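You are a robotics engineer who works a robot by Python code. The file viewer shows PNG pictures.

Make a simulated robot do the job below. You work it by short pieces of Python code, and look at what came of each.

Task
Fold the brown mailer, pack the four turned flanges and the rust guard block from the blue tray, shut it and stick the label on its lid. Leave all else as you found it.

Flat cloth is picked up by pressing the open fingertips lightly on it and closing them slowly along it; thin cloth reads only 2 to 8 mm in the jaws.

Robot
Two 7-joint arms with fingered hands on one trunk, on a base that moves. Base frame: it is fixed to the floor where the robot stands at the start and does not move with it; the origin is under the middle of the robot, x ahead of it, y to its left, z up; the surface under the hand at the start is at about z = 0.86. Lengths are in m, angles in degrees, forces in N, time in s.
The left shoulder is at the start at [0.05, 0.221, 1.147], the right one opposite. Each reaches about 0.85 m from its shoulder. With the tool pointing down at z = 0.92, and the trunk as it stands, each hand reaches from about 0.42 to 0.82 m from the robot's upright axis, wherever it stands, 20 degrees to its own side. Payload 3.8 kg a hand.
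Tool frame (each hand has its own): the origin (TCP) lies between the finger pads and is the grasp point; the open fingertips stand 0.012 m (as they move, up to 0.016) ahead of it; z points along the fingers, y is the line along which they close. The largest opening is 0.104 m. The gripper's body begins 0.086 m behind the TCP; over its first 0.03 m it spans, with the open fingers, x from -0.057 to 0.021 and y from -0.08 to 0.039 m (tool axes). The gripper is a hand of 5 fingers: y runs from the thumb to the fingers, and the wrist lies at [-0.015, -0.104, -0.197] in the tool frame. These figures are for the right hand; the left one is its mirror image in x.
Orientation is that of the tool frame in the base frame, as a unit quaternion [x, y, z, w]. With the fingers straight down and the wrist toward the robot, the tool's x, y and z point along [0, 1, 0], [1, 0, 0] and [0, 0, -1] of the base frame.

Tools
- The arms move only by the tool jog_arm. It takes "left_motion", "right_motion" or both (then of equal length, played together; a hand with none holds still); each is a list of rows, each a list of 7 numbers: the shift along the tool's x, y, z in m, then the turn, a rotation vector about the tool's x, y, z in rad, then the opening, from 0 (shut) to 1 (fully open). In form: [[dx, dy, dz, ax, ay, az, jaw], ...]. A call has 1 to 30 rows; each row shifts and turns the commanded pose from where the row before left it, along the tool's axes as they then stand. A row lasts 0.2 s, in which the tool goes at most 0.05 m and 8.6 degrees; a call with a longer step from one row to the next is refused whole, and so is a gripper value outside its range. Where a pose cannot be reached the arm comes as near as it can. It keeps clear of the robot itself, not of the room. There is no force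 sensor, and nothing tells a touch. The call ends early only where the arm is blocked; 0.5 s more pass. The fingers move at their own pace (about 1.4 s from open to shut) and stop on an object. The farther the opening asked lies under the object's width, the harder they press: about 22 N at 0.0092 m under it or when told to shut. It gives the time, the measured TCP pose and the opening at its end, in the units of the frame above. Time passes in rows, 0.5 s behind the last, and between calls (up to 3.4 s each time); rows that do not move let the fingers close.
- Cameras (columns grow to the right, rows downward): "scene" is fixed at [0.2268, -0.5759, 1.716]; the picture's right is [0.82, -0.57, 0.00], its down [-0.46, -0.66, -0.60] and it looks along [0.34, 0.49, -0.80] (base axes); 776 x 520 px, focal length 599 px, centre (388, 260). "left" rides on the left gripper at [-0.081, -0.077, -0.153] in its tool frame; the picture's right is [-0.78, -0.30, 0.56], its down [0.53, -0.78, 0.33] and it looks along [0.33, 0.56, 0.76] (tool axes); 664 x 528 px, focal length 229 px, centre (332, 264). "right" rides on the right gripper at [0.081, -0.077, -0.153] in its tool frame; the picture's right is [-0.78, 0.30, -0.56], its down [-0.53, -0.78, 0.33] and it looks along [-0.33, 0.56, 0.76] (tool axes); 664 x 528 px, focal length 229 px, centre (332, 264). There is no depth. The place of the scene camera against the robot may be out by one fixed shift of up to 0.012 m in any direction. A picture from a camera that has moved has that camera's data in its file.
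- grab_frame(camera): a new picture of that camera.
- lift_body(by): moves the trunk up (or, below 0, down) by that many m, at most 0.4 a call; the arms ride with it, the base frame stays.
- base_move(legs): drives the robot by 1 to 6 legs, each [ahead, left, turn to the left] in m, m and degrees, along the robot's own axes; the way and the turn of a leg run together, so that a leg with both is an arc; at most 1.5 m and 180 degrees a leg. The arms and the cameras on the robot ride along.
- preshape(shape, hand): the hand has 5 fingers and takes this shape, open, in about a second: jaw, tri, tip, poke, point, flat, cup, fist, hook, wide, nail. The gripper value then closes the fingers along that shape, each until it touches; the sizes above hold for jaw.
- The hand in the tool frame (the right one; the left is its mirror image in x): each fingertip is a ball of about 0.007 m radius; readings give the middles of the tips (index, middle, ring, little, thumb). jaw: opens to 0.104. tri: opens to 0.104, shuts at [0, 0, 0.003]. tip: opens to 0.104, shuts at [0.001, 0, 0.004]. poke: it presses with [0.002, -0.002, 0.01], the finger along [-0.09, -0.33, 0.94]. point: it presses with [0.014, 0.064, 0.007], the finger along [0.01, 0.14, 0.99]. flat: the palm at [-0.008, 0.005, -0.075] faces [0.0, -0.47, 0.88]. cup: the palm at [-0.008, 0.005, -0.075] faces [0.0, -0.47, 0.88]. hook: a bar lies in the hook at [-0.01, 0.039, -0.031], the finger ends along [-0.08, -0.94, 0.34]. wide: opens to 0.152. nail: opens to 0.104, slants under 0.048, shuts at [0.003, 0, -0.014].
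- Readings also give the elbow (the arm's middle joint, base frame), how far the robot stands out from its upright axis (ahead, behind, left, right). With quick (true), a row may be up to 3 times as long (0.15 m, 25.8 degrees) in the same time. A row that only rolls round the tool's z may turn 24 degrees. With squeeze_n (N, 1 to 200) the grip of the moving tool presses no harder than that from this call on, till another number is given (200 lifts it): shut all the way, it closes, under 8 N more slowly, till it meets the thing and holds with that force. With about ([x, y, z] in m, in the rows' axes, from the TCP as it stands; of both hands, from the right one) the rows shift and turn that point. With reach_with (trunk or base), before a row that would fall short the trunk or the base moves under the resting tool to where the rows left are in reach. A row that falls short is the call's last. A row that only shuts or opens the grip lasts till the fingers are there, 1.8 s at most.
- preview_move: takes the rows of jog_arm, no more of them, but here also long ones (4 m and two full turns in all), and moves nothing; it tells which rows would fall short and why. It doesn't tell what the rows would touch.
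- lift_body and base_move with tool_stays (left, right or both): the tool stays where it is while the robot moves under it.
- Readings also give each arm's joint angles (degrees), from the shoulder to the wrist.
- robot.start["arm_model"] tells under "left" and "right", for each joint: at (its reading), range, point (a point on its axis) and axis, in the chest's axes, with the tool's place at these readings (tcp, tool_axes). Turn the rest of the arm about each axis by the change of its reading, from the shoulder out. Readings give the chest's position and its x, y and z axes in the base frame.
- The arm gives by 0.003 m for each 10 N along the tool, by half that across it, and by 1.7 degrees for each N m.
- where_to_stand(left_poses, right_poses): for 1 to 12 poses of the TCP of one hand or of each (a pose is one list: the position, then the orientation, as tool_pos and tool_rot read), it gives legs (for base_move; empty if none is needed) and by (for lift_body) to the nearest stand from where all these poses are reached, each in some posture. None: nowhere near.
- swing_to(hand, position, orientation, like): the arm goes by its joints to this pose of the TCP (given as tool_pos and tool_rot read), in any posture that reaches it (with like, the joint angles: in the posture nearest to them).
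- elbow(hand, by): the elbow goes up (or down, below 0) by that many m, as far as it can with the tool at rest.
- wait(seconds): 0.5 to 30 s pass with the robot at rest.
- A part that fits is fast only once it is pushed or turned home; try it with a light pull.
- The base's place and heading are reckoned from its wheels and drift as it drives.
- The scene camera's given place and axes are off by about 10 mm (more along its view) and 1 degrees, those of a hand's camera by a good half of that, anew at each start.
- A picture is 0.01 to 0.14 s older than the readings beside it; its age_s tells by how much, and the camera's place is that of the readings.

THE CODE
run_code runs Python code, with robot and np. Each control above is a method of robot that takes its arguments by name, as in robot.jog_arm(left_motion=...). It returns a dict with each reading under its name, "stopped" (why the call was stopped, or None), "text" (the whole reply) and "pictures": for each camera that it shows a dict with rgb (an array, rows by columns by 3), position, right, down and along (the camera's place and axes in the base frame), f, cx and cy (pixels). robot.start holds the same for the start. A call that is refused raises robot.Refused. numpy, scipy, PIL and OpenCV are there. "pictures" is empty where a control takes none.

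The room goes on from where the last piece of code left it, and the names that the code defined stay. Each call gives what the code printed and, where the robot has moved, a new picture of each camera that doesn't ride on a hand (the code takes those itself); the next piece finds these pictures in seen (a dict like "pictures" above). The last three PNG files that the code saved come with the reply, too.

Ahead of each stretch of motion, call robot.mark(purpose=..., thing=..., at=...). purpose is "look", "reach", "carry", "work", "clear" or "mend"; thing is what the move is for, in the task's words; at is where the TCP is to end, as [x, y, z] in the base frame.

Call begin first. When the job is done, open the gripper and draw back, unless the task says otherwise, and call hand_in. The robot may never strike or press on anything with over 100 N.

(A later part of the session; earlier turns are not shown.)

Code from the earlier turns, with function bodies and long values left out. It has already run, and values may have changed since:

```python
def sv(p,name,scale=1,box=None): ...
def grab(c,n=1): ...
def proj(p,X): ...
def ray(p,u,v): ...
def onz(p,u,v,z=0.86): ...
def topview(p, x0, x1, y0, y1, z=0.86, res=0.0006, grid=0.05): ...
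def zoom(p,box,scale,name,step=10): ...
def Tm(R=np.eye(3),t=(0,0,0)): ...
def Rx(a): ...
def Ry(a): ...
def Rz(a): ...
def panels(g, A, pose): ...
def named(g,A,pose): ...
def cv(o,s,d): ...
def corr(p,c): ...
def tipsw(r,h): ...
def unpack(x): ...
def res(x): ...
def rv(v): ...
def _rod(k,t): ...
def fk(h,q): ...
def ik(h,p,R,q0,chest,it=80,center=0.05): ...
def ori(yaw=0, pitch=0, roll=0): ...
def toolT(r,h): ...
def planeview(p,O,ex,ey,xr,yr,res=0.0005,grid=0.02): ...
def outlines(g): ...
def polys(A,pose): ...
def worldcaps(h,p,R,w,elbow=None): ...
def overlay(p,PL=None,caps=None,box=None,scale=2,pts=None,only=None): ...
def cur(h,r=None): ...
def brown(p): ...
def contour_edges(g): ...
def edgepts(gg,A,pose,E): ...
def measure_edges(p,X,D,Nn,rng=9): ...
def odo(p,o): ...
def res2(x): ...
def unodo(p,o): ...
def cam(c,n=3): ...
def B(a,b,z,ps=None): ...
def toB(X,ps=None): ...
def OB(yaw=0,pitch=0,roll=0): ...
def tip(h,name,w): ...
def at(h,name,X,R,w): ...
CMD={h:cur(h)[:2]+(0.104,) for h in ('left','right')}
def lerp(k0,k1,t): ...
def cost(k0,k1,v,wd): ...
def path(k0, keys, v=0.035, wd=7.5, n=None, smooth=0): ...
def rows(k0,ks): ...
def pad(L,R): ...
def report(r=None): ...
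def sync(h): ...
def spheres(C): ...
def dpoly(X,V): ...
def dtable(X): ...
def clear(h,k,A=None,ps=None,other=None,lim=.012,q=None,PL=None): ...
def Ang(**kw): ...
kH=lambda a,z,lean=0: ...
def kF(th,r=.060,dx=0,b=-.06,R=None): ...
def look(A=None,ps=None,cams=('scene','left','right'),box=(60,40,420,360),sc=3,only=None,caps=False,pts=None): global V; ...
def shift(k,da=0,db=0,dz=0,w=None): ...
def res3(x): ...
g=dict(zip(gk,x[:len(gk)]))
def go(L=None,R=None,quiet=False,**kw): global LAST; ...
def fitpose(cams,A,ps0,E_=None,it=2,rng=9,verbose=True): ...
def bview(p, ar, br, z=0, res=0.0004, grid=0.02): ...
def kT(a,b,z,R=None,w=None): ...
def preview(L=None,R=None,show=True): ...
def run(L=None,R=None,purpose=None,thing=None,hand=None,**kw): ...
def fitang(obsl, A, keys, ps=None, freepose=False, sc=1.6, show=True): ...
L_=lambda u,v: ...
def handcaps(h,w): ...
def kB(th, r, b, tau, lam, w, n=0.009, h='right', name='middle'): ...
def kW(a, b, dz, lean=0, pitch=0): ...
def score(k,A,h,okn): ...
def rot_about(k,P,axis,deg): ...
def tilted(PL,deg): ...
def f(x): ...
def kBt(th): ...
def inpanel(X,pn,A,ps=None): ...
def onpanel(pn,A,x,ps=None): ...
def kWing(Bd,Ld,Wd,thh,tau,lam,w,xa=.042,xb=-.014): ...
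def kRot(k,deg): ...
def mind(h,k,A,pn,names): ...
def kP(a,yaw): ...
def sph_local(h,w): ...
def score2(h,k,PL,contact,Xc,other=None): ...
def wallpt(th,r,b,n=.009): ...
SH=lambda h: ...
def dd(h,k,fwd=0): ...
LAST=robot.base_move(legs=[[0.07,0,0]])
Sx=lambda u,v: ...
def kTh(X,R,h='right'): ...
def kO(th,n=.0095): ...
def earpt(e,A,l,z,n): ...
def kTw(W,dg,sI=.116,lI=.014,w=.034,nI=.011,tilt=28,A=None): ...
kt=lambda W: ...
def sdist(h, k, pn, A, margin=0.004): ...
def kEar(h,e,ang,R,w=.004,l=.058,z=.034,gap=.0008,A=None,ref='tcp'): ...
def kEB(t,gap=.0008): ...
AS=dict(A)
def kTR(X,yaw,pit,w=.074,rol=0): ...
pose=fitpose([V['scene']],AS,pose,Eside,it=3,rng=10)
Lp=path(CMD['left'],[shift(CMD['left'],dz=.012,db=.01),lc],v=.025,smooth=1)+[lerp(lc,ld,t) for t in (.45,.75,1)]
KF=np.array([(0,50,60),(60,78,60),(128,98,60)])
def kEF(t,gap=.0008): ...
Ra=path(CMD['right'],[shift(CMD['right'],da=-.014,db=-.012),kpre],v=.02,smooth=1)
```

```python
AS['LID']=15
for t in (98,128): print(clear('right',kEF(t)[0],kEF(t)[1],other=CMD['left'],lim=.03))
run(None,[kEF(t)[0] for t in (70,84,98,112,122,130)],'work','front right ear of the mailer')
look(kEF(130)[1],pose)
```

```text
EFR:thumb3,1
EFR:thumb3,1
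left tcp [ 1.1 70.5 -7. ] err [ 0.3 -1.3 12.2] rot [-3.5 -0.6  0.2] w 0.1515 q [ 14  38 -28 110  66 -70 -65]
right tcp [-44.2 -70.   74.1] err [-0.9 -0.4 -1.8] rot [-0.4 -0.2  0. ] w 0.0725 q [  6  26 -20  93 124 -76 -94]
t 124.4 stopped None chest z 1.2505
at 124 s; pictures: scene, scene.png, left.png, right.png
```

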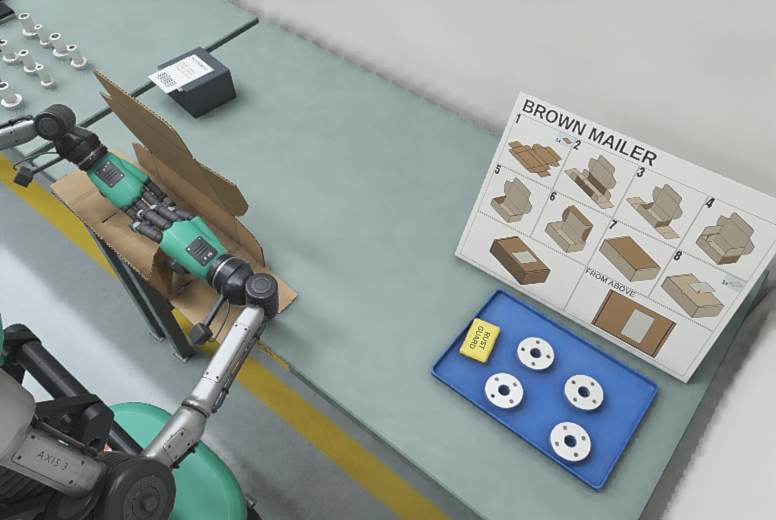

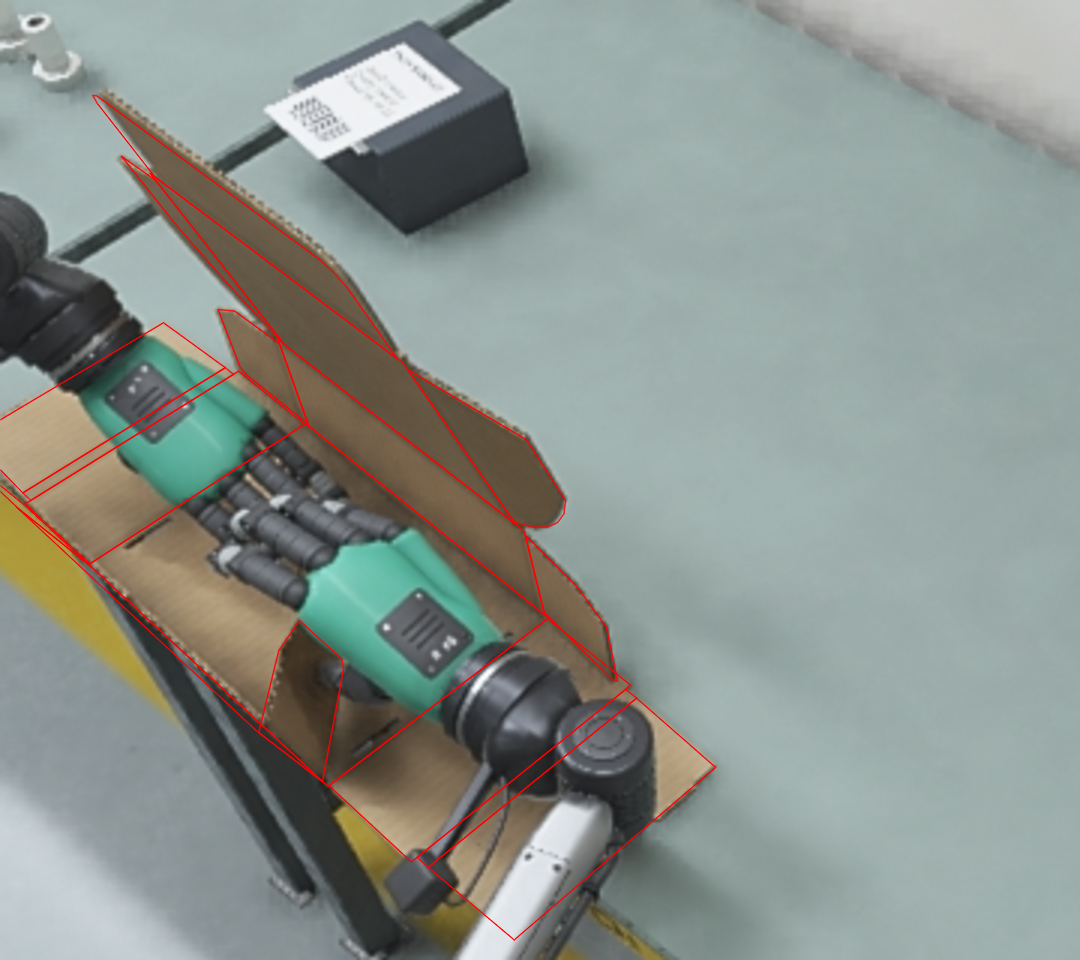

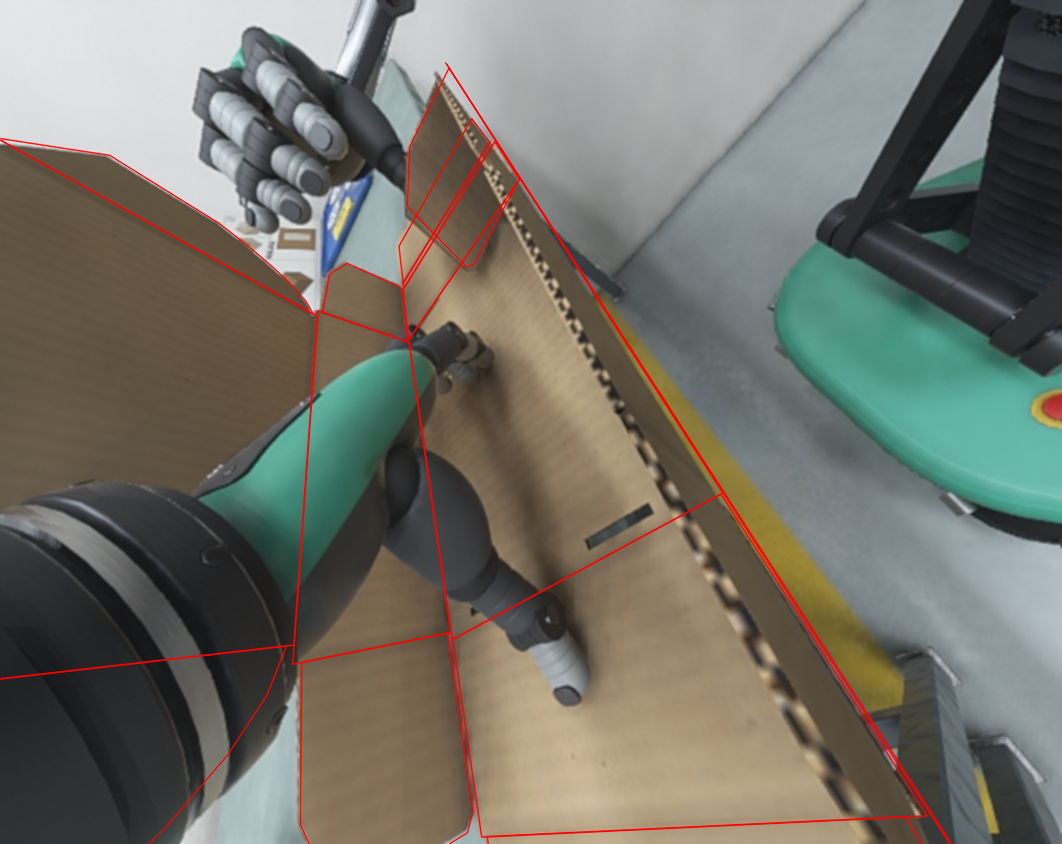

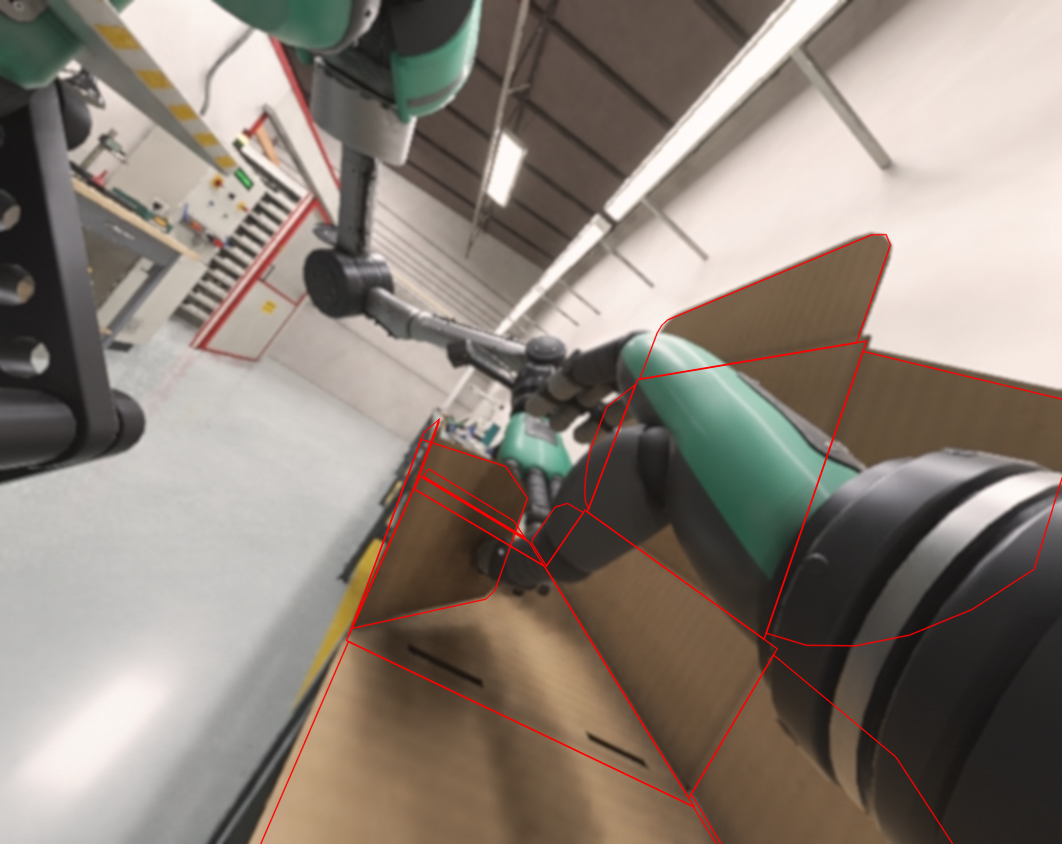

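```python
AS.update(EFR=90,F=78)
import itertools,time
print(g)
print(robot.start['arm_model']['right'])
```

```text
{'D2': np.float64(0.08067587646783893), 'W2': np.float64(0.1232484466999687), 'Hf': np.float64(0.07331776344653772), 'Hb': np.float64(0.07415957856771242), 'We': np.float64(0.11966423635447068), 'Le': np.float64(0.07521754348800952), 'e0': np.float64(0.002), 'e1': np.float64(0.005710559199552967), 'ec': np.float64(0.05496252892345867), 'el': np.float64(0.04981637800687448), 'et': np.float64(0.06833055459833284), 'etr': np.float64(0.07092627498095307), 'Hs': np.float64(0.07509807722830719), 'Ds': np.float64(0.07994263404528222), 'Wr': np.float64(0.009625438604452297), 'Hi': np.float64(0.07003275397326705), 'Di': np.float64(0.07328417172038997), 'Ll': np.float64(0.15358124984427324), 'Wl': np.float64(0.11257486794530785), 'Lw': np.float64(0.06544431592610007), 'w1': np.float64(0.12392599655271075), 'w2': np.float64(0.06707694794692724), 'w0': np.float64(0.147), 'Lt': 0.066, 'Wt': np.float64(0.10127737207974408), 'sb': np.float64(0.1168967639106488), 's0': np.float64(0.026150375079182043), 's1': np.float64(0.05768974870417761)}
{'at': [38.73, 19.6, -10.05, 126.51, 19.92, -114.99, 21.46], 'range': [[-66.0, 170.0], [-23.0, 147.0], [-147.0, 147.0], [2.0, 144.0], [-164.0, 164.0], [-115.0, 115.0], [-172.0, 172.0]], 'point': [[0.0397, -0.1521, 0.0002], [0.0397, -0.2211, 0.0002], [0.0913, -0.2505, -0.0642], [0.2356, -0.3142, -0.1975], [0.2949, -0.2844, -0.1109], [0.3609, -0.2105, 0.0889], [0.3998, -0.2105, 0.0501]], 'axis': [[0.0, -1.0, 0.0], [-0.78, 0.0, -0.6258], [0.5895, -0.3354, -0.7348], [-0.0706, -0.9276, 0.3668], [0.2959, 0.3316, 0.8958], [0.2582, -0.9307, 0.2593], [0.7085, 0.0, -0.7057]], 'slides': [False, False, False, False, False, False, False], 'tcp': [0.4921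, -0.1955, -0.0916], 'tool_axes': [[0.0, 1.0, 0.0], [0.99, 0.0, 0.1411], [0.1411, 0.0, -0.99]], 'P': array([[ 0.0397, -0.1521,  0.0002],
       [ 0.0397, -0.2211,  0.0002],
       [ 0.0913, -0.2505, -0.0642],
       [ 0.2356, -0.3142, -0.1975],
       [ 0.2949, -0.2844, -0.1109],
       [ 0.3609, -0.2105,  0.0889],
       [ 0.3998, -0.2105,  0.0501]]), 'Ax': array([[ 0.    , -1.    ,  0.    ],
       [-0.78  ,  0.    , -0.6258],
       [ 0.5895, -0.3354, -0.7348],
       [-0.0706, -0.9276,  0.3668],
       [ 0.2959,  0.3316,  0.8958],
       [ 0.2582, -0.9307,  0.2593],
       [ 0.7085,  0.    , -0.7057]]), 'R0': array([[ 0.    ,  0.99  ,  0.1411],
       [ 1.    ,  0.    ,  0.    ],
       [ 0.    ,  0.1411, -0.99  ]]), 'rng': array([[ -66.,  170.],
       [ -23.,  147.],
       [-147.,  147.],
       [   2.,  144.],
       [-164.,  164.],
       [-115.,  115.],
       [-172.,  172.]])}
at 124 s; pictures: none, as the robot has not moved
```

```python
def srch(h,e,ts,ref,w,A0,l=.062,z=.016,ya=range(-30,121,15),pi=range(-30,76,15),ro=range(-45,91,15),other=None,Bf=None,keys=None):
    res={}
    oth=None
    if other is not None:
        Y,r2,_=spheres(worldcaps('left' if h=='right' else 'right',*other)); oth=(Y,r2)
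    for t in ts:
        A=dict(A0); A[e]=t
        if Bf: A.update(Bf(t))
        PL=polys(A,pose); PL={k:v for k,v in PL.items() if k in keys}
        Xc=earpt(e,A,l,z,.0085)
        for o in itertools.product(ya,pi,ro):
            k=at(h,ref,Xc,OB(*o),w)
            res[(t,)+o]=score2(h,k,PL,e,Xc,oth)
    return res
t0=time.time(); RES={}
ks=('B','LID','WR','EBR','EFR','F','T')
for ref,w in (('thumb',.104),('thumb',.06),('ring',.104),('index',.104)):
    r=srch('right','EBR',(0,30,60,90,128),ref,w,AS,other=CMD['left'],keys=ks); RES[ref,w]=r
    print(ref,w,round(time.time()-t0))
    for t in (0,30,60,90,128):
        c=sorted([(round(v[0]*1000),k[1:]) for k,v in r.items() if k[0]==t],reverse=True)
        print('  ',t,sum(x[0]>=4 for x in c),c[:10])
```

```text
thumb 0.104 23
   0 40 [(9, (75, 45, 45)), (9, (75, 30, 60)), (9, (75, 30, 45)), (9, (75, 15, 60)), (9, (75, 15, 45)), (9, (75, 15, 30)), (9, (60, 45, 45)), (9, (60, 30, 60)), (9, (60, 30, 45)), (9, (60, 15, 60))]
   30 45 [(9, (60, 30, 60)), (9, (60, 30, 45)), (9, (60, 15, 60)), (9, (60, 15, 45)), (9, (60, 15, 30)), (9, (45, 45, 45)), (9, (45, 30, 60)), (9, (45, 30, 45)), (9, (45, 15, 60)), (9, (45, 15, 45))]
   60 55 [(10, (120, 60, -30)), (10, (45, 15, 60)), (10, (30, 30, 60)), (10, (30, 15, 60)), (10, (30, 15, 45)), (10, (15, 15, 60)), (10, (15, 15, 45)), (10, (0, 30, 60)), (10, (0, 30, 45)), (10, (0, 15, 60))]
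   90 67 [(10, (120, 45, -15)), (10, (120, 45, -30)), (10, (105, 60, -30)), (9, (120, 60, -30)), (9, (120, 60, -45)), (9, (120, 45, -45)), (9, (105, 60, -15)), (9, (105, 60, -45)), (9, (105, 45, -15)), (9, (105, 45, -30))]
   128 14 [(9, (120, 60, -30)), (9, (120, 45, -30)), (9, (120, 30, -30)), (9, (105, 60, -30)), (9, (-30, 15, 60)), (8, (-15, 15, 60)), (6, (105, 45, -15)), (6, (105, 45, -30)), (6, (-15, 15, 75)), (6, (-30, 15, 75))]
thumb 0.06 45
   0 26 [(9, (75, 30, 60)), (9, (75, 30, 45)), (9, (75, 15, 45)), (9, (75, 15, 30)), (9, (60, 30, 60)), (9, (60, 30, 45)), (9, (60, 15, 45)), (9, (45, 30, 60)), (9, (45, 15, 45)), (8, (75, 30, 30))]
   30 32 [(9, (45, 30, 60)), (9, (45, 30, 45)), (9, (45, 15, 45)), (9, (45, 15, 30)), (9, (30, 30, 60)), (9, (30, 30, 45)), (9, (30, 15, 45)), (9, (15, 30, 60)), (9, (15, 15, 45)), (8, (30, 45, 45))]
   60 70 [(10, (120, 45, -30)), (10, (105, 60, -15)), (10, (105, 45, -15)), (10, (90, 60, -15)), (10, (15, 30, 60)), (10, (15, 15, 45)), (10, (0, 30, 60)), (10, (0, 15, 45)), (10, (-15, 30, 60)), (9, (120, 45, -15))]
   90 98 [(10, (90, 60, -45)), (9, (120, 60, -15)), (9, (120, 45, -15)), (9, (120, 45, -30)), (9, (120, 30, -15)), (9, (120, 30, -30)), (9, (105, 60, -15)), (9, (105, 45, -15)), (9, (105, 45, -30)), (9, (105, 45, -45))]
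   128 10 [(9, (120, 45, -30)), (9, (120, 30, -30)), (8, (105, 45, -30)), (7, (90, 60, -15)), (7, (90, 45, -15)), (6, (120, 60, -30)), (6, (105, 60, -30)), (5, (105, 45, -15)), (4, (120, 45, -45)), (4, (105, 30, -30))]
ring 0.104 65
   0 7 [(8, (0, -30, 45)), (8, (0, -30, 30)), (6, (15, -30, 60)), (6, (0, -30, 60)), (6, (-15, -30, 30)), (4, (15, -30, 45)), (4, (-15, -30, 45)), (3, (-15, -30, 60)), (2, (30, -30, 60)), (2, (15, -15, 60))]
   30 5 [(8, (-15, -30, 60)), (8, (-30, -30, 45)), (8, (-30, -30, 30)), (6, (-30, -30, 60)), (4, (-15, -30, 45)), (3, (15, -30, 75)), (3, (0, -30, 75)), (3, (-15, -30, 75)), (3, (-30, -30, 75)), (2, (120, 15, 60))]
   60 2 [(5, (105, 15, 60)), (4, (-30, -30, 75)), (3, (-15, -30, 75)), (3, (-30, -30, 60)), (2, (120, 15, 60)), (2, (90, 15, 60)), (2, (45, 45, -15)), (2, (30, 45, 0)), (1, (60, 30, -15)), (1, (0, 45, 15))]
   90 1 [(5, (75, 15, 60)), (2, (90, 15, 60)), (2, (60, 15, 60)), (1, (90, 15, 45)), (1, (75, 15, 45)), (0, (105, 0, -15)), (0, (75, 0, 60)), (0, (75, 0, 45)), (-1, (90, 0, 0)), (-1, (90, 0, -15))]
   128 7 [(6, (45, 30, 45)), (6, (45, 15, 45)), (5, (45, 15, 60)), (5, (45, 15, 30)), (4, (60, 15, 15)), (4, (45, 15, 15)), (4, (30, 15, 60)), (3, (60, 15, 30)), (3, (30, 15, 45)), (1, (60, 0, -15))]
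index 0.104 87
   0 7 [(5, (75, -30, 15)), (5, (60, -30, 15)), (5, (45, -30, 15)), (5, (30, -30, 15)), (5, (15, -30, 15)), (4, (120, 0, 15)), (4, (105, 0, 15)), (3, (105, -15, 15)), (3, (90, 0, 15)), (3, (90, -15, 15))]
   30 10 [(7, (30, -30, 15)), (7, (15, -30, 15)), (7, (0, -30, 15)), (6, (120, 0, 15)), (6, (105, 0, 15)), (6, (90, 0, 15)), (6, (75, 0, 15)), (6, (45, -30, 15)), (6, (-15, -30, 15)), (4, (0, -30, 0))]
   60 16 [(8, (0, -30, 15)), (8, (-15, -30, 15)), (7, (90, 0, 15)), (7, (75, 0, 15)), (7, (60, 0, 15)), (7, (30, 30, 15)), (6, (45, 0, 15)), (6, (15, -30, 15)), (5, (30, 15, 15)), (4, (90, 0, 0))]
   90 35 [(10, (30, 45, 0)), (9, (45, 30, 0)), (9, (45, 15, 0)), (9, (30, 45, 15)), (9, (30, 30, 15)), (9, (30, 30, 0)), (9, (15, 45, 15)), (9, (15, 30, 15)), (9, (-30, -30, 15)), (8, (60, 0, 15))]
   128 5 [(8, (30, 15, 15)), (7, (30, 0, 15)), (6, (45, 15, 0)), (6, (-30, -15, 15)), (4, (30, 0, 0)), (3, (45, 15, 15)), (3, (-30, -30, 15)), (2, (30, 15, 0)), (2, (-15, -30, 15)), (1, (45, 0, 15))]
at 124 s; pictures: none, as the robot has not moved
```

```python
t0=time.time()
ts=(0,20,40,60,80,100,115,130)
r=srch('right','EBR',ts,'thumb',.104,AS,other=CMD['left'],keys=ks,ya=range(-40,81,10),pi=range(0,51,10),ro=range(30,81,10))
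RE=r
for t in ts:
    print('t',t)
    for ro in range(30,81,10):
        print('  roll',ro,' | '.join('%d:'%pi+','.join(str(y) for y in range(-40,81,10) if r[t,y,pi,ro][0]>=.005) for pi in range(0,51,10)))
print(time.time()-t0)
```

```text
t 0
  roll 30 0: | 10:10,20,30,40,50,60,70,80 | 20:30,40,50,60,70,80 | 30:50,60,70,80 | 40:60,70,80 | 50:70,80
  roll 40 0: | 10:0,10,20,30,40,50,60,70,80 | 20:20,30,40,50,60,70,80 | 30:30,40,50,60,70,80 | 40:40,50,60,70,80 | 50:50,60,70,80
  roll 50 0: | 10:0,10,20,30,40,50,60,70,80 | 20:10,20,30,40,50,60,70,80 | 30:20,30,40,50,60,70,80 | 40:30,40,50,60,70,80 | 50:40,50,60,70,80
  roll 60 0: | 10: | 20:10,20,30,40,50,60,70,80 | 30:10,20,30,40,50,60,70,80 | 40:20,30,40,50,60,70,80 | 50:
  roll 70 0: | 10: | 20:0,10,20,30,40,50,60,70,80 | 30: | 40: | 50:
  roll 80 0: | 10: | 20: | 30: | 40: | 50:
t 20
  roll 30 0: | 10:-10,0,10,20,30,40,50,60,70 | 20:10,20,30,40,50,60,70 | 30:30,40,50,60,70 | 40:40,50,60,70 | 50:
  roll 40 0: | 10:-20,-10,0,10,20,30,40,50,60,70 | 20:0,10,20,30,40,50,60,70 | 30:10,20,30,40,50,60,70 | 40:20,30,40,50,60,70 | 50:30,40,50,60
  roll 50 0: | 10:-20,-10,0,10,20,30,40,50,60,70 | 20:-10,0,10,20,30,40,50,60,70 | 30:0,10,20,30,40,50,60,70 | 40:10,20,30,40,50,60,70 | 50:20,30,40,50,60
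  roll 60 0: | 10: | 20:-10,0,10,20,30,40,50,60,70 | 30:-10,0,10,20,30,40,50,60,70 | 40:0,10,20,30,40,50,60,70 | 50:
  roll 70 0: | 10: | 20:-20,-10,0,10,20,30,40,50,60,70 | 30: | 40: | 50:
  roll 80 0: | 10: | 20: | 30: | 40: | 50:
t 40
  roll 30 0: | 10:-30,-20,-10,0,10,20,30,40,50 | 20:-10,0,10,20,30 | 30:0,10,20 | 40: | 50:
  roll 40 0: | 10:-40,-30,-20,-10,0,10,20,30,40,50,60 | 20:-20,-10,0,10,20,30,40,50,60 | 30:-10,0,10,20,30,40,50 | 40:0,10,20,30 | 50:10
  roll 50 0: | 10:-40,-30,-20,-10,0,10,20,30,40,50,60 | 20:-30,-20,-10,0,10,20,30,40,50,60 | 30:-20,-10,0,10,20,30,40,50 | 40:-10,0,10,20,30,40,50 | 50:0,10,20
  roll 60 0: | 10:-40,-30,-20,-10,0,10,20,30,40,50,60 | 20:-30,-20,-10,0,10,20,30,40,50,60 | 30:-30,-20,-10,0,10,20,30,40,50 | 40:-20,-10,0,10,20,30,40,50 | 50:-10
  roll 70 0: | 10: | 20:-40,-30,-20,-10,0,10,20,30,40,50,60 | 30:-30,-20 | 40:-30,-20 | 50:
  roll 80 0: | 10: | 20: | 30: | 40: | 50:
t 60
  roll 30 0: | 10:-40,-30,-20,-10,0,10 | 20:-40,-30,-20,-10,0 | 30:-20,-10 | 40: | 50:
  roll 40 0: | 10:-40,-30,-20,-10,0,10,20,30,40 | 20:-40,-30,-20,-10,0,10,20 | 30:-30,-20,-10,0,10 | 40:-20,-10 | 50:
  roll 50 0: | 10:-40,-30,-20,-10,0,10,20,30,40,50 | 20:-40,-30,-20,-10,0,10,20,30,40,50 | 30:-40,-30,-20,-10,0,10,20,30 | 40:-30,-20,-10,0 | 50:-20
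  roll 60 0: | 10:-40,-30,-20,-10,0,10,20,30,40,50 | 20:-40,-30,-20,-10,0,10,20,30,40,50 | 30:-40,-30,-20,-10,0,10,20,30,40 | 40:-40,-30,-20,-10,0,10,20 | 50:-30,-20,-10
  roll 70 0: | 10: | 20:-40,-30,-20,-10,0,10,20,30,40,50 | 30:-40,-30,-20,-10 | 40:-40,-30,-20,-10 | 50:-40,-30,-20
  roll 80 0: | 10: | 20: | 30: | 40:-40 | 50:-40
t 80
  roll 30 0: | 10:-40,-30,-20,-10 | 20:-40,-30,-20 | 30:-40,-30,-20 | 40: | 50:
  roll 40 0: | 10:-40,-30,-20,-10,0 | 20:-40,-30,-20,-10,0 | 30:-40,-30,-20 | 40:-40,-30 | 50:
  roll 50 0: | 10:-40,-30,-20,-10,0,10,20,30 | 20:-40,-30,-20,-10,0,10 | 30:-40,-30,-20,-10 | 40:-40,-30,-20 | 50:-40
  roll 60 0: | 10:-40,-30,-20,-10,0,10,20,30,40 | 20:-40,-30,-20,-10,0,10,20,30,40 | 30:-40,-30,-20,-10,0,10 | 40:-40,-30,-20 | 50:-40
  roll 70 0: | 10: | 20:-40,-30,-20,-10,0,10,20,30,40 | 30:-40,-30,-20,-10 | 40:-40,-30,-20,-10 | 50:-40
  roll 80 0: | 10: | 20: | 30:-40 | 40:-40,-30 | 50:-40
t 100
  roll 30 0: | 10:-40,-30 | 20:-40,-30 | 30:-40 | 40: | 50:
  roll 40 0: | 10:-40,-30,-20,-10 | 20:-40,-30,-20 | 30:-40,-30 | 40:-40 | 50:
  roll 50 0: | 10:-40,-30,-20,-10,0 | 20:-40,-30,-20,-10 | 30:-40,-30 | 40:-40 | 50:
  roll 60 0: | 10:-40,-30,-20,-10,0,10,20,30,40 | 20:-40,-30,-20,-10,0,10 | 30:-40,-30,-20 | 40:-40 | 50:
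  roll 70 0: | 10: | 20:-40,-30,-20,-10,0,10,20,30,40 | 30:-40,-30,-20,-10 | 40:-40 | 50:
  roll 80 0: | 10: | 20: | 30:-40 | 40:-40 | 50:
t 115
  roll 30 0: | 10:-40 | 20:-40 | 30: | 40: | 50:
  roll 40 0: | 10:-40,-30 | 20:-40 | 30: | 40: | 50:
  roll 50 0: | 10:-40,-30,-20,-10 | 20:-40,-30 | 30:-40 | 40: | 50:
  roll 60 0: | 10:-40,-30,-20,-10,0,10 | 20:-40,-30,-20,-10 | 30:-40 | 40: | 50:
  roll 70 0: | 10: | 20:-40,-30,-20,-10,0,10,20,30 | 30:-40,-30 | 40: | 50:
  roll 80 0: | 10: | 20: | 30:-40 | 40: | 50:
t 130
  roll 30 0: | 10: | 20: | 30: | 40: | 50:
  roll 40 0: | 10:-40 | 20: | 30: | 40: | 50:
  roll 50 0: | 10:-40,-30 | 20:-40 | 30: | 40: | 50:
  roll 60 0: | 10:-40,-30,-20,-10 | 20:-40,-30 | 30: | 40: | 50:
  roll 70 0: | 10: | 20:-40,-30,-20,-10,0,10 | 30:-40 | 40: | 50:
  roll 80 0: | 10: | 20: | 30: | 40: | 50:
16.31007671356201
at 124 s; pictures: none, as the robot has not moved
```

```python
KB=np.array([[0,25,18,60],[60,8,18,62],[100,-10,17,63],[130,-20,17,65]],float)
def kEB(t,gap=.0008,z=.016,l=.062):
    o=[np.interp(t,KB[:,0],KB[:,i]) for i in (1,2,3)]
    return kEar('right','EBR',t,OB(*o),w=.1,l=l,z=z,gap=gap,A=dict(AS,B=np.interp(t,[0,20,90,130],[87,89,87,86])),ref='thumb')
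q=np.array(LAST['right_joint angles'],float)
kb0=kEB(5,.012)[0]
# retreat: let the front ear spring back, then out to the right, rolling on the way
r1=kEF(105)[0]; r2=kEF(85,.008)[0]
print('r2',(toB(r2[0],pose)*1000).round(),'kb0',(toB(kb0[0],pose)*1000).round())
th=lambda k:(toB(k[0]+k[1]@tip('right','thumb',k[2]),pose)*1000).round()
print(th(r2),th(kb0))
m1=at('right','thumb',B(0.0,-.185,.04,pose),lerp(r2,kb0,.3)[1],.085)
m2=at('right','thumb',B(0.06,-.228,.032,pose),lerp(r2,kb0,.8)[1],.1)
m3=at('right','thumb',B(0.102,-.222,.024,pose),kb0[1],.1)
Ra=[r1,r2]+path(r2,[m1,m2,m3,kb0],v=.03,wd=8,smooth=1)
for k in Ra: print(th(k),clear('right',k,AS,other=CMD['left'],q=q,lim=.02))
for t in (5,20,40,60,80,100,115,130):
    k,A,nm=kEB(t); print(t,nm,th(k),clear('right',k,A,other=CMD['left'],q=q,lim=.02))
preview(None,Ra+[kEB(t)[0] for t in (5,20,40,60,80,100,115,130)])
```

```text
r2 [ -31. -119.   76.] kb0 [ 145. -163.   34.]
[ -33. -139.   37.] [  95. -183.   15.]
[ -32. -113.   38.] q[1, 23, -11, 96, 119, -77, -92] EFR:thumb3,-6
[ -33. -139.   37.] q[-5, 21, -3, 99, 117, -77, -92] EFR:thumb3,13
[ -20. -157.   37.] q[-3, 20, 0, 97, 116, -77, -83] 
[  -7. -175.   39.] q[0, 20, 2, 94, 114, -77, -76] WR:little1,11
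[   6. -188.   37.] q[3, 20, 2, 91, 112, -77, -68] WR:little3,-3
[  19. -200.   36.] q[6, 20, 3, 87, 111, -76, -62] WR:middle2,-5
[  33. -210.   34.] q[9, 21, 3, 83, 109, -76, -55] WR:index3,-1
[  48. -219.   32.] q[13, 21, 2, 79, 106, -75, -49] 
[  65. -225.   30.] q[17, 21, 1, 73, 104, -75, -43] 
[  85. -224.   27.] q[23, 21, -1, 66, 101, -74, -38] 
[ 100. -209.   21.] q[26, 19, -3, 61, 99, -72, -35] table:thumb3,16
[  95. -183.   15.] q[25, 17, -4, 63, 97, -70, -34] EBR:thumb3,12 SR:thumb3,14 table:thumb3,10
5 thumb3 [  84. -182.   16.] q[22, 17, -3, 67, 97, -69, -33] EBR:thumb3,1 SR:thumb3,9 RR:thumb3,17 table:thumb3,10
20 thumb3 [  67. -181.   16.] q[15, 18, -1, 76, 97, -65, -29] EBR:thumb3,1 SR:thumb3,9 RR:thumb1,16 IR:thumb1,19 table:thumb3,11
40 thumb3 [  47. -172.   17.] q[7, 17, 0, 86, 95, -58, -26] EBR:thumb3,1 SR:thumb3,10 RR:thumb1,19 table:thumb3,11
60 thumb3 [  32. -157.   18.] q[0, 15, 1, 94, 92, -51, -23] EBR:thumb3,1 SR:thumb3,11 table:thumb3,12
80 thumb3 [  22. -138.   19.] q[-8, 14, -1, 102, 87, -40, -17] base:thumb3,17 EBR:thumb3,1 SR:thumb3,12 table:thumb3,13
100 thumb3 [  19. -117.   20.] q[-13, 13, -5, 108, 77, -26, -8] base:thumb3,13 EBR:thumb3,1 SR:thumb3,14 table:thumb3,14
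115 thumb3 [  22. -101.   20.] q[-14, 13, -9, 109, 69, -19, 0] base:thumb3,13 EBR:thumb3,1 SR:thumb1,19 WR:index1,15 table:thumb3,14
130 thumb3 [ 29. -86.  20.] q[-14, 9, -10, 109, 58, -14, 8] base:thumb3,13 EBR:thumb3,1 WR:index1,10 table:thumb3,14
preview(20 rows): every row is in reach
at 124 s; pictures: scene
```

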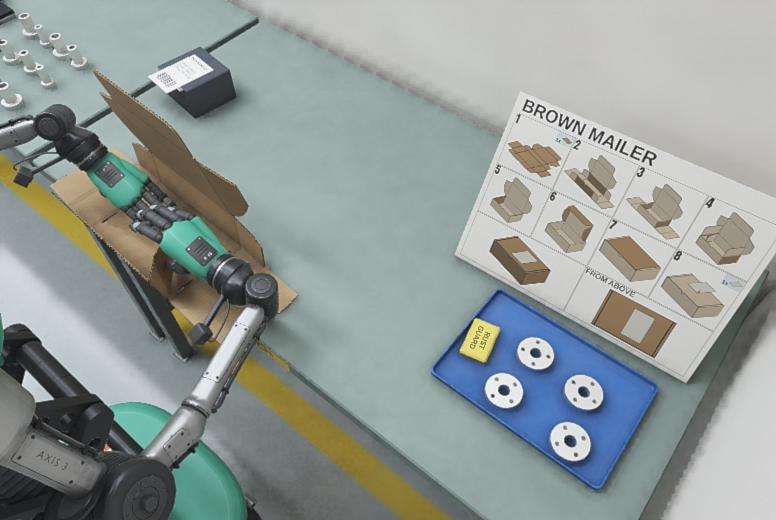

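```python
m1=at('right','thumb',B(-0.012,-.225,.04,pose),lerp(r2,kb0,.35)[1],.085)
m2=at('right','thumb',B(0.055,-.24,.032,pose),lerp(r2,kb0,.85)[1],.1)
Ra=[r1,r2]+path(r2,[m1,m2,m3,kb0],v=.034,wd=8,smooth=1)
q=np.array(LAST['right_joint angles'],float)
S=[clear('right',k,AS,other=CMD['left'],q=q,lim=.02) for k in Ra]
for k,s in zip(Ra,S): print(th(k),s)
```

```text
[ -32. -113.   38.] q[1, 23, -11, 96, 119, -77, -92] EFR:thumb3,-6
[ -33. -139.   37.] q[-5, 21, -3, 99, 117, -77, -92] EFR:thumb3,13
[ -25. -168.   37.] q[-4, 21, 1, 97, 117, -78, -84] 
[ -18. -197.   38.] q[-3, 21, 4, 95, 116, -79, -76] 
[  -8. -215.   37.] q[0, 22, 6, 92, 115, -79, -69] 
[   4. -229.   36.] q[3, 22, 6, 89, 113, -79, -62] 
[  20. -233.   34.] q[6, 23, 5, 85, 110, -78, -55] WR:index3,16
[  35. -236.   33.] q[10, 23, 4, 80, 108, -76, -48] 
[  55. -236.   31.] q[15, 23, 2, 74, 105, -75, -42] 
[  79. -231.   28.] q[21, 22, 0, 67, 102, -74, -37] 
[ 100. -213.   22.] q[26, 19, -2, 60, 99, -73, -35] table:thumb3,17
[  95. -183.   15.] q[25, 17, -4, 63, 97, -70, -34] EBR:thumb3,12 SR:thumb3,14 table:thumb3,10
at 124 s; pictures: none, as the robot has not moved
```

```python
run(None,Ra,'reach','back right ear of the mailer')
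look(AS,pose)
```

```text
left tcp [ 1.3 70.2 -7.1] err [ 0.4 -1.6 12.1] rot [-3.6 -0.4  0.1] w 0.1525 q [ 14  38 -28 110  66 -70 -65]
right tcp [ 145.7 -162.3   32.1] err [ 0.7  0.8 -1.9] rot [-0.2 -0.4  0.2] w 0.0975 q [ 29  31 -28  63 123 -58 -39]
t 127.9 stopped None chest z 1.2505
at 128 s; pictures: scene, scene.png, left.png, right.png
```

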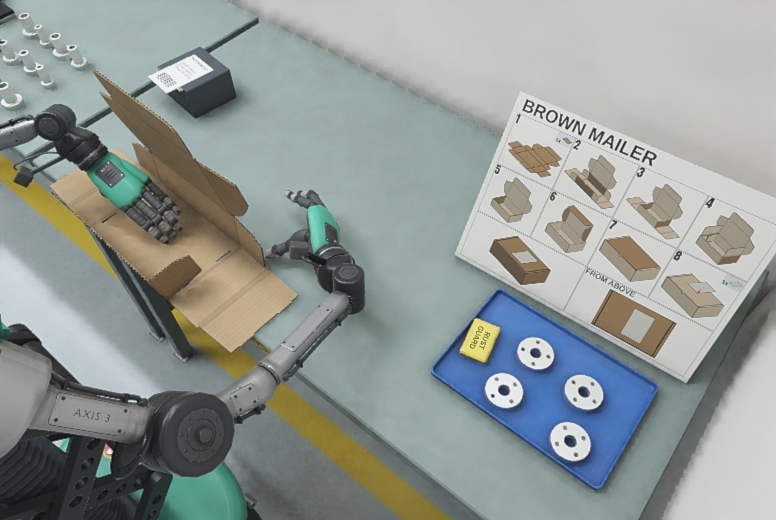

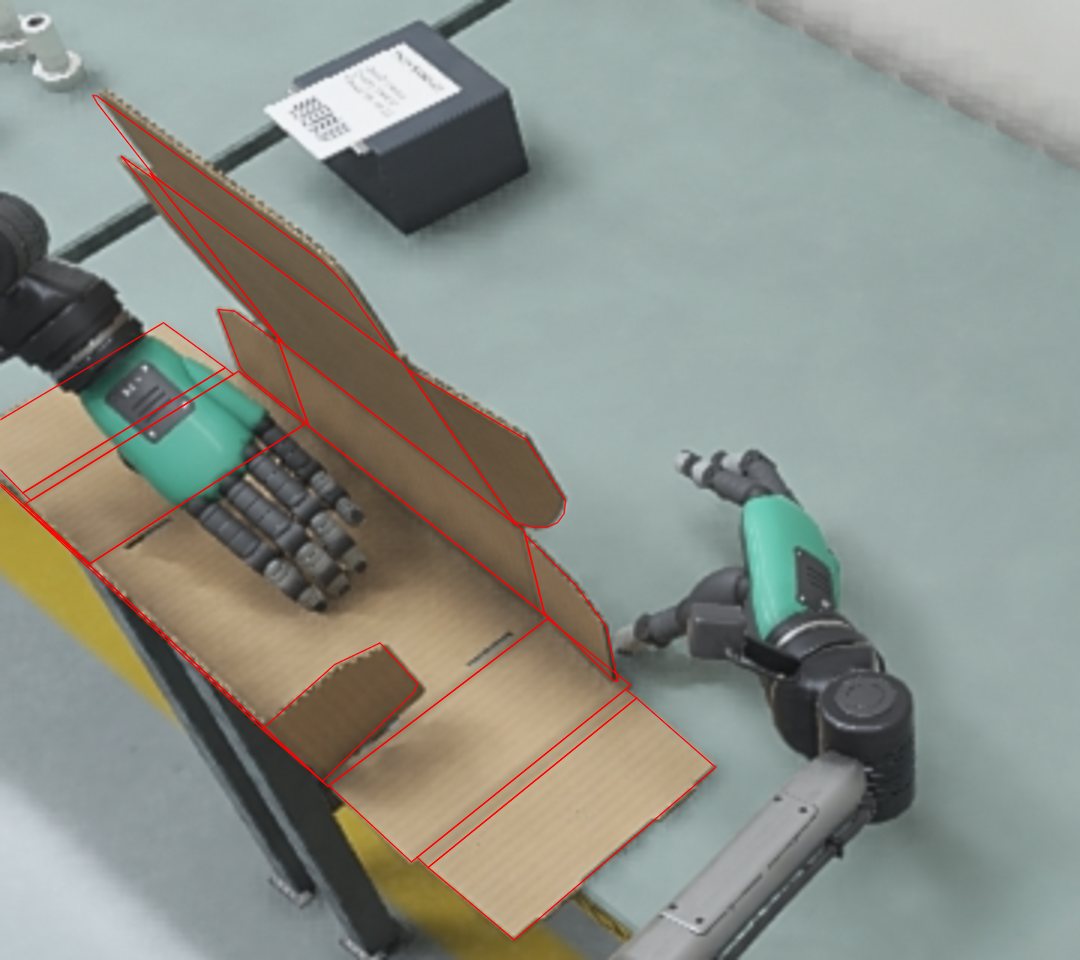

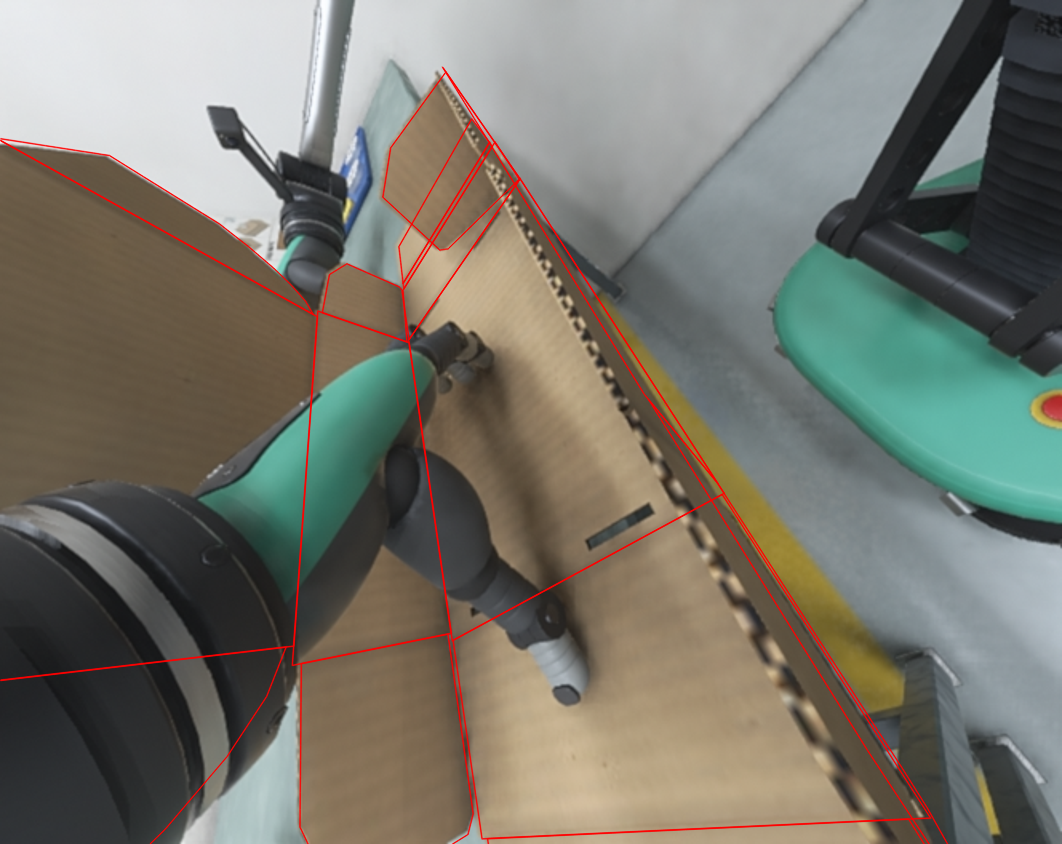

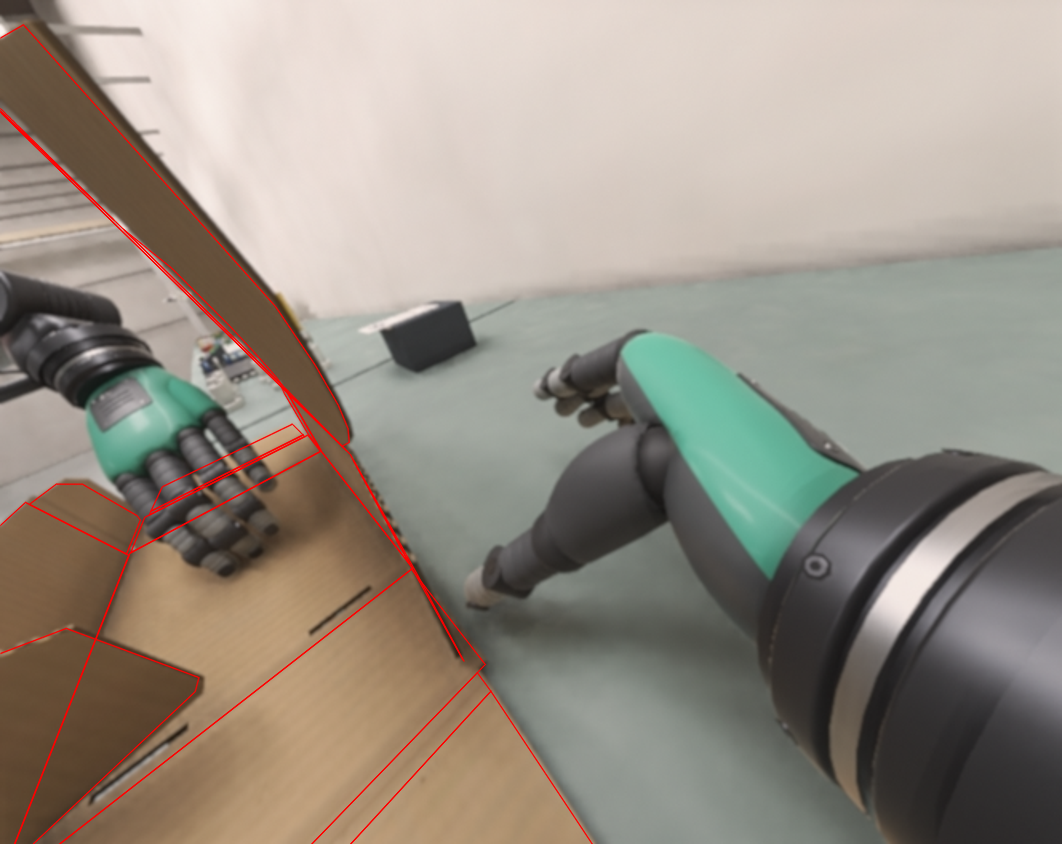

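```python
AS['EFR']=88
run(None,[shift(kEB(t)[0],0,0,.001) for t in (5,18,32,46)],'work','back right ear of the mailer')
look(kEB(46)[1],pose)
```

```text
left tcp [ 1.3 70.4 -6.8] err [ 0.4 -1.5 12.4] rot [-3.7 -0.4  0.1] w 0.1505 q [ 14  38 -28 110  66 -70 -65]
right tcp [  93.  -158.9   36.7] err [-2.1 -0.1 -0. ] rot [-0.3 -0.1 -0. ] w 0.099 q [  8  38 -22  89 122 -38 -33]
t 129.2 stopped None chest z 1.2505
at 129 s; pictures: scene, scene.png, left.png, right.png
```

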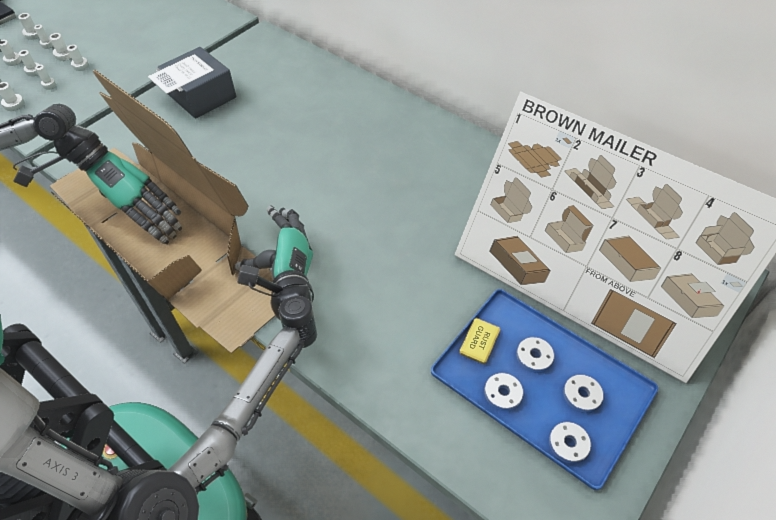

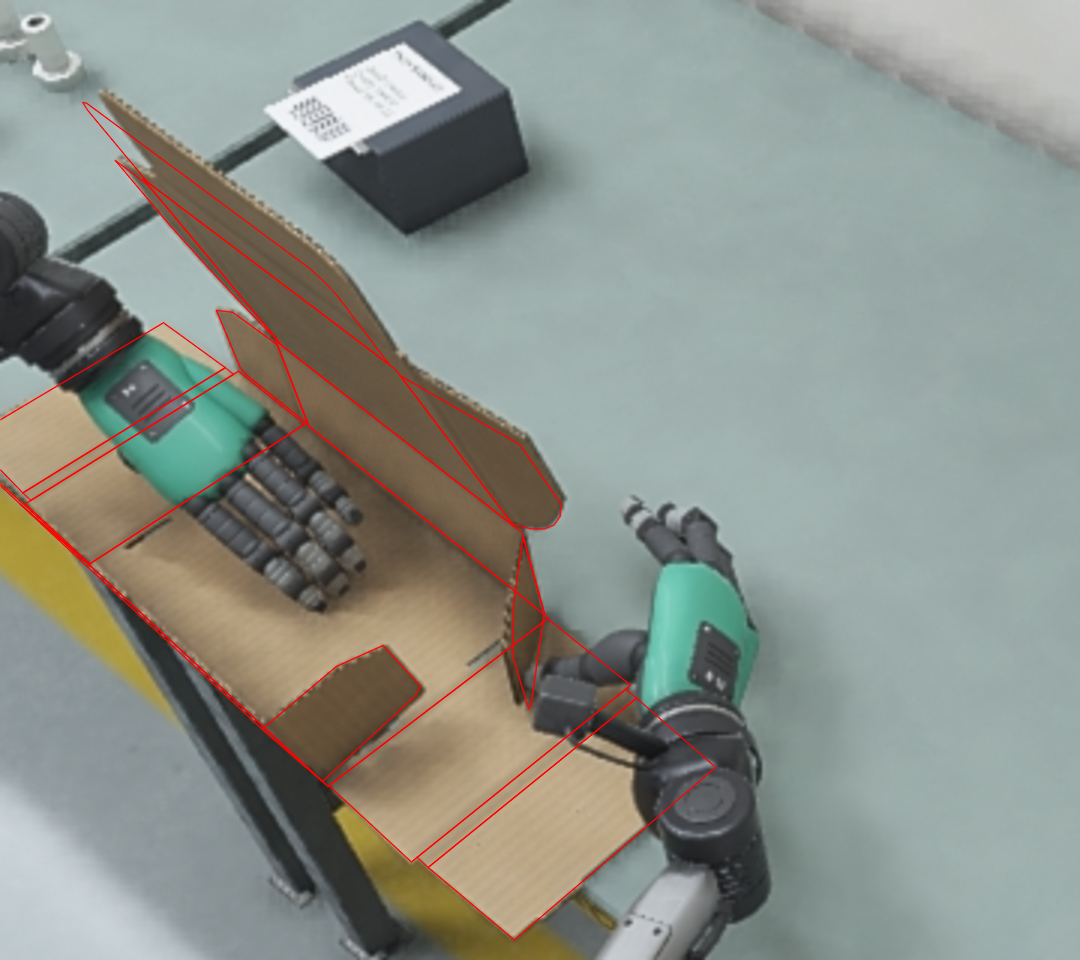

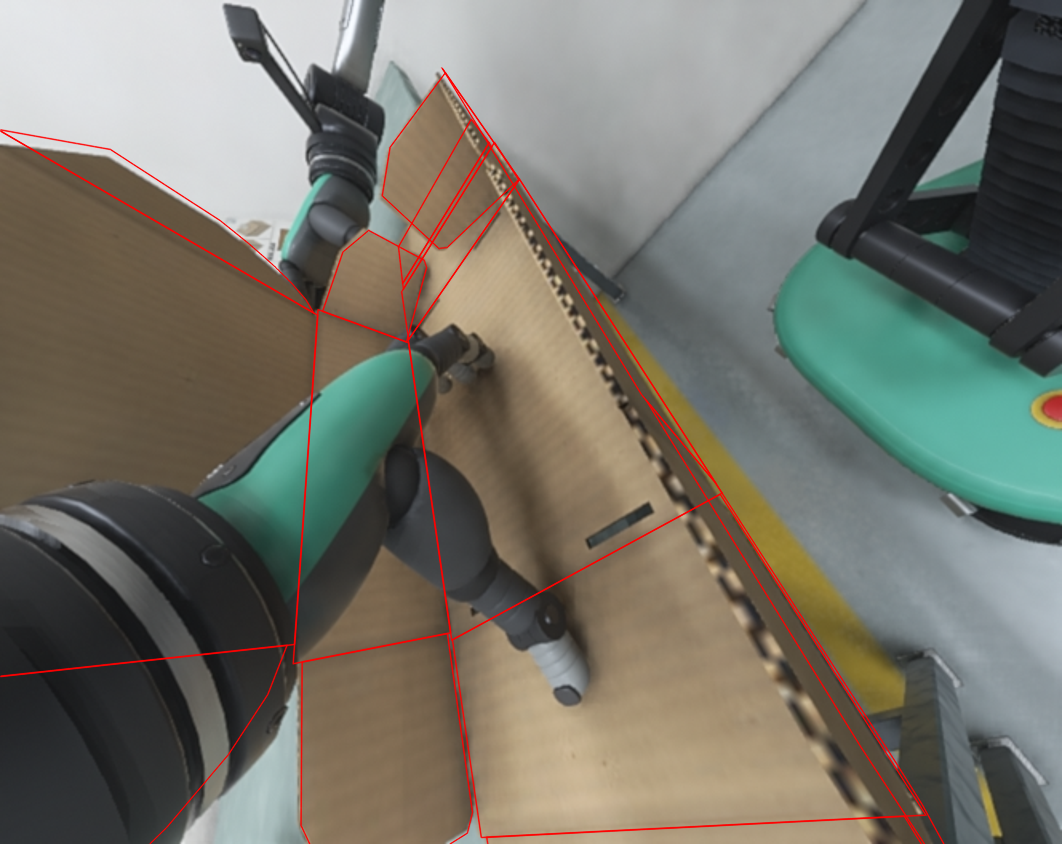

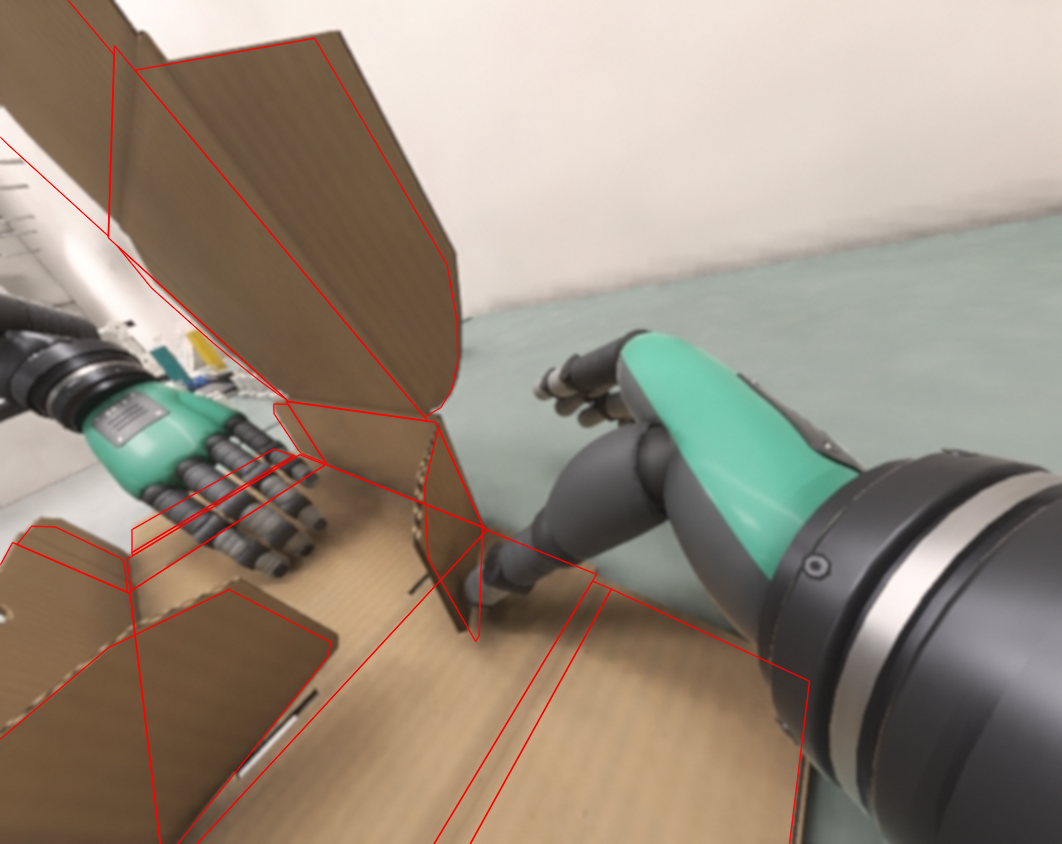

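```python
run(None,[shift(kEB(t)[0],0,0,.001) for t in (60,74,88,102,114,123,130)],'work','back right ear of the mailer')
look(kEB(130)[1],pose)
```

```text
left tcp [ 1.3 70.  -7. ] err [ 0.5 -1.8 12.2] rot [-3.6 -0.4  0.1] w 0.1519 q [ 14  38 -28 110  66 -70 -65]
right tcp [  79.5 -107.1   37. ] err [-0.3 -1.  -1.1] rot [-0.5  0.1  0.3] w 0.0939 q [  1  40 -39 109 119  17 -26]
t 131.1 stopped None chest z 1.2516
at 131 s; pictures: scene, scene.png, left.png, right.png
```

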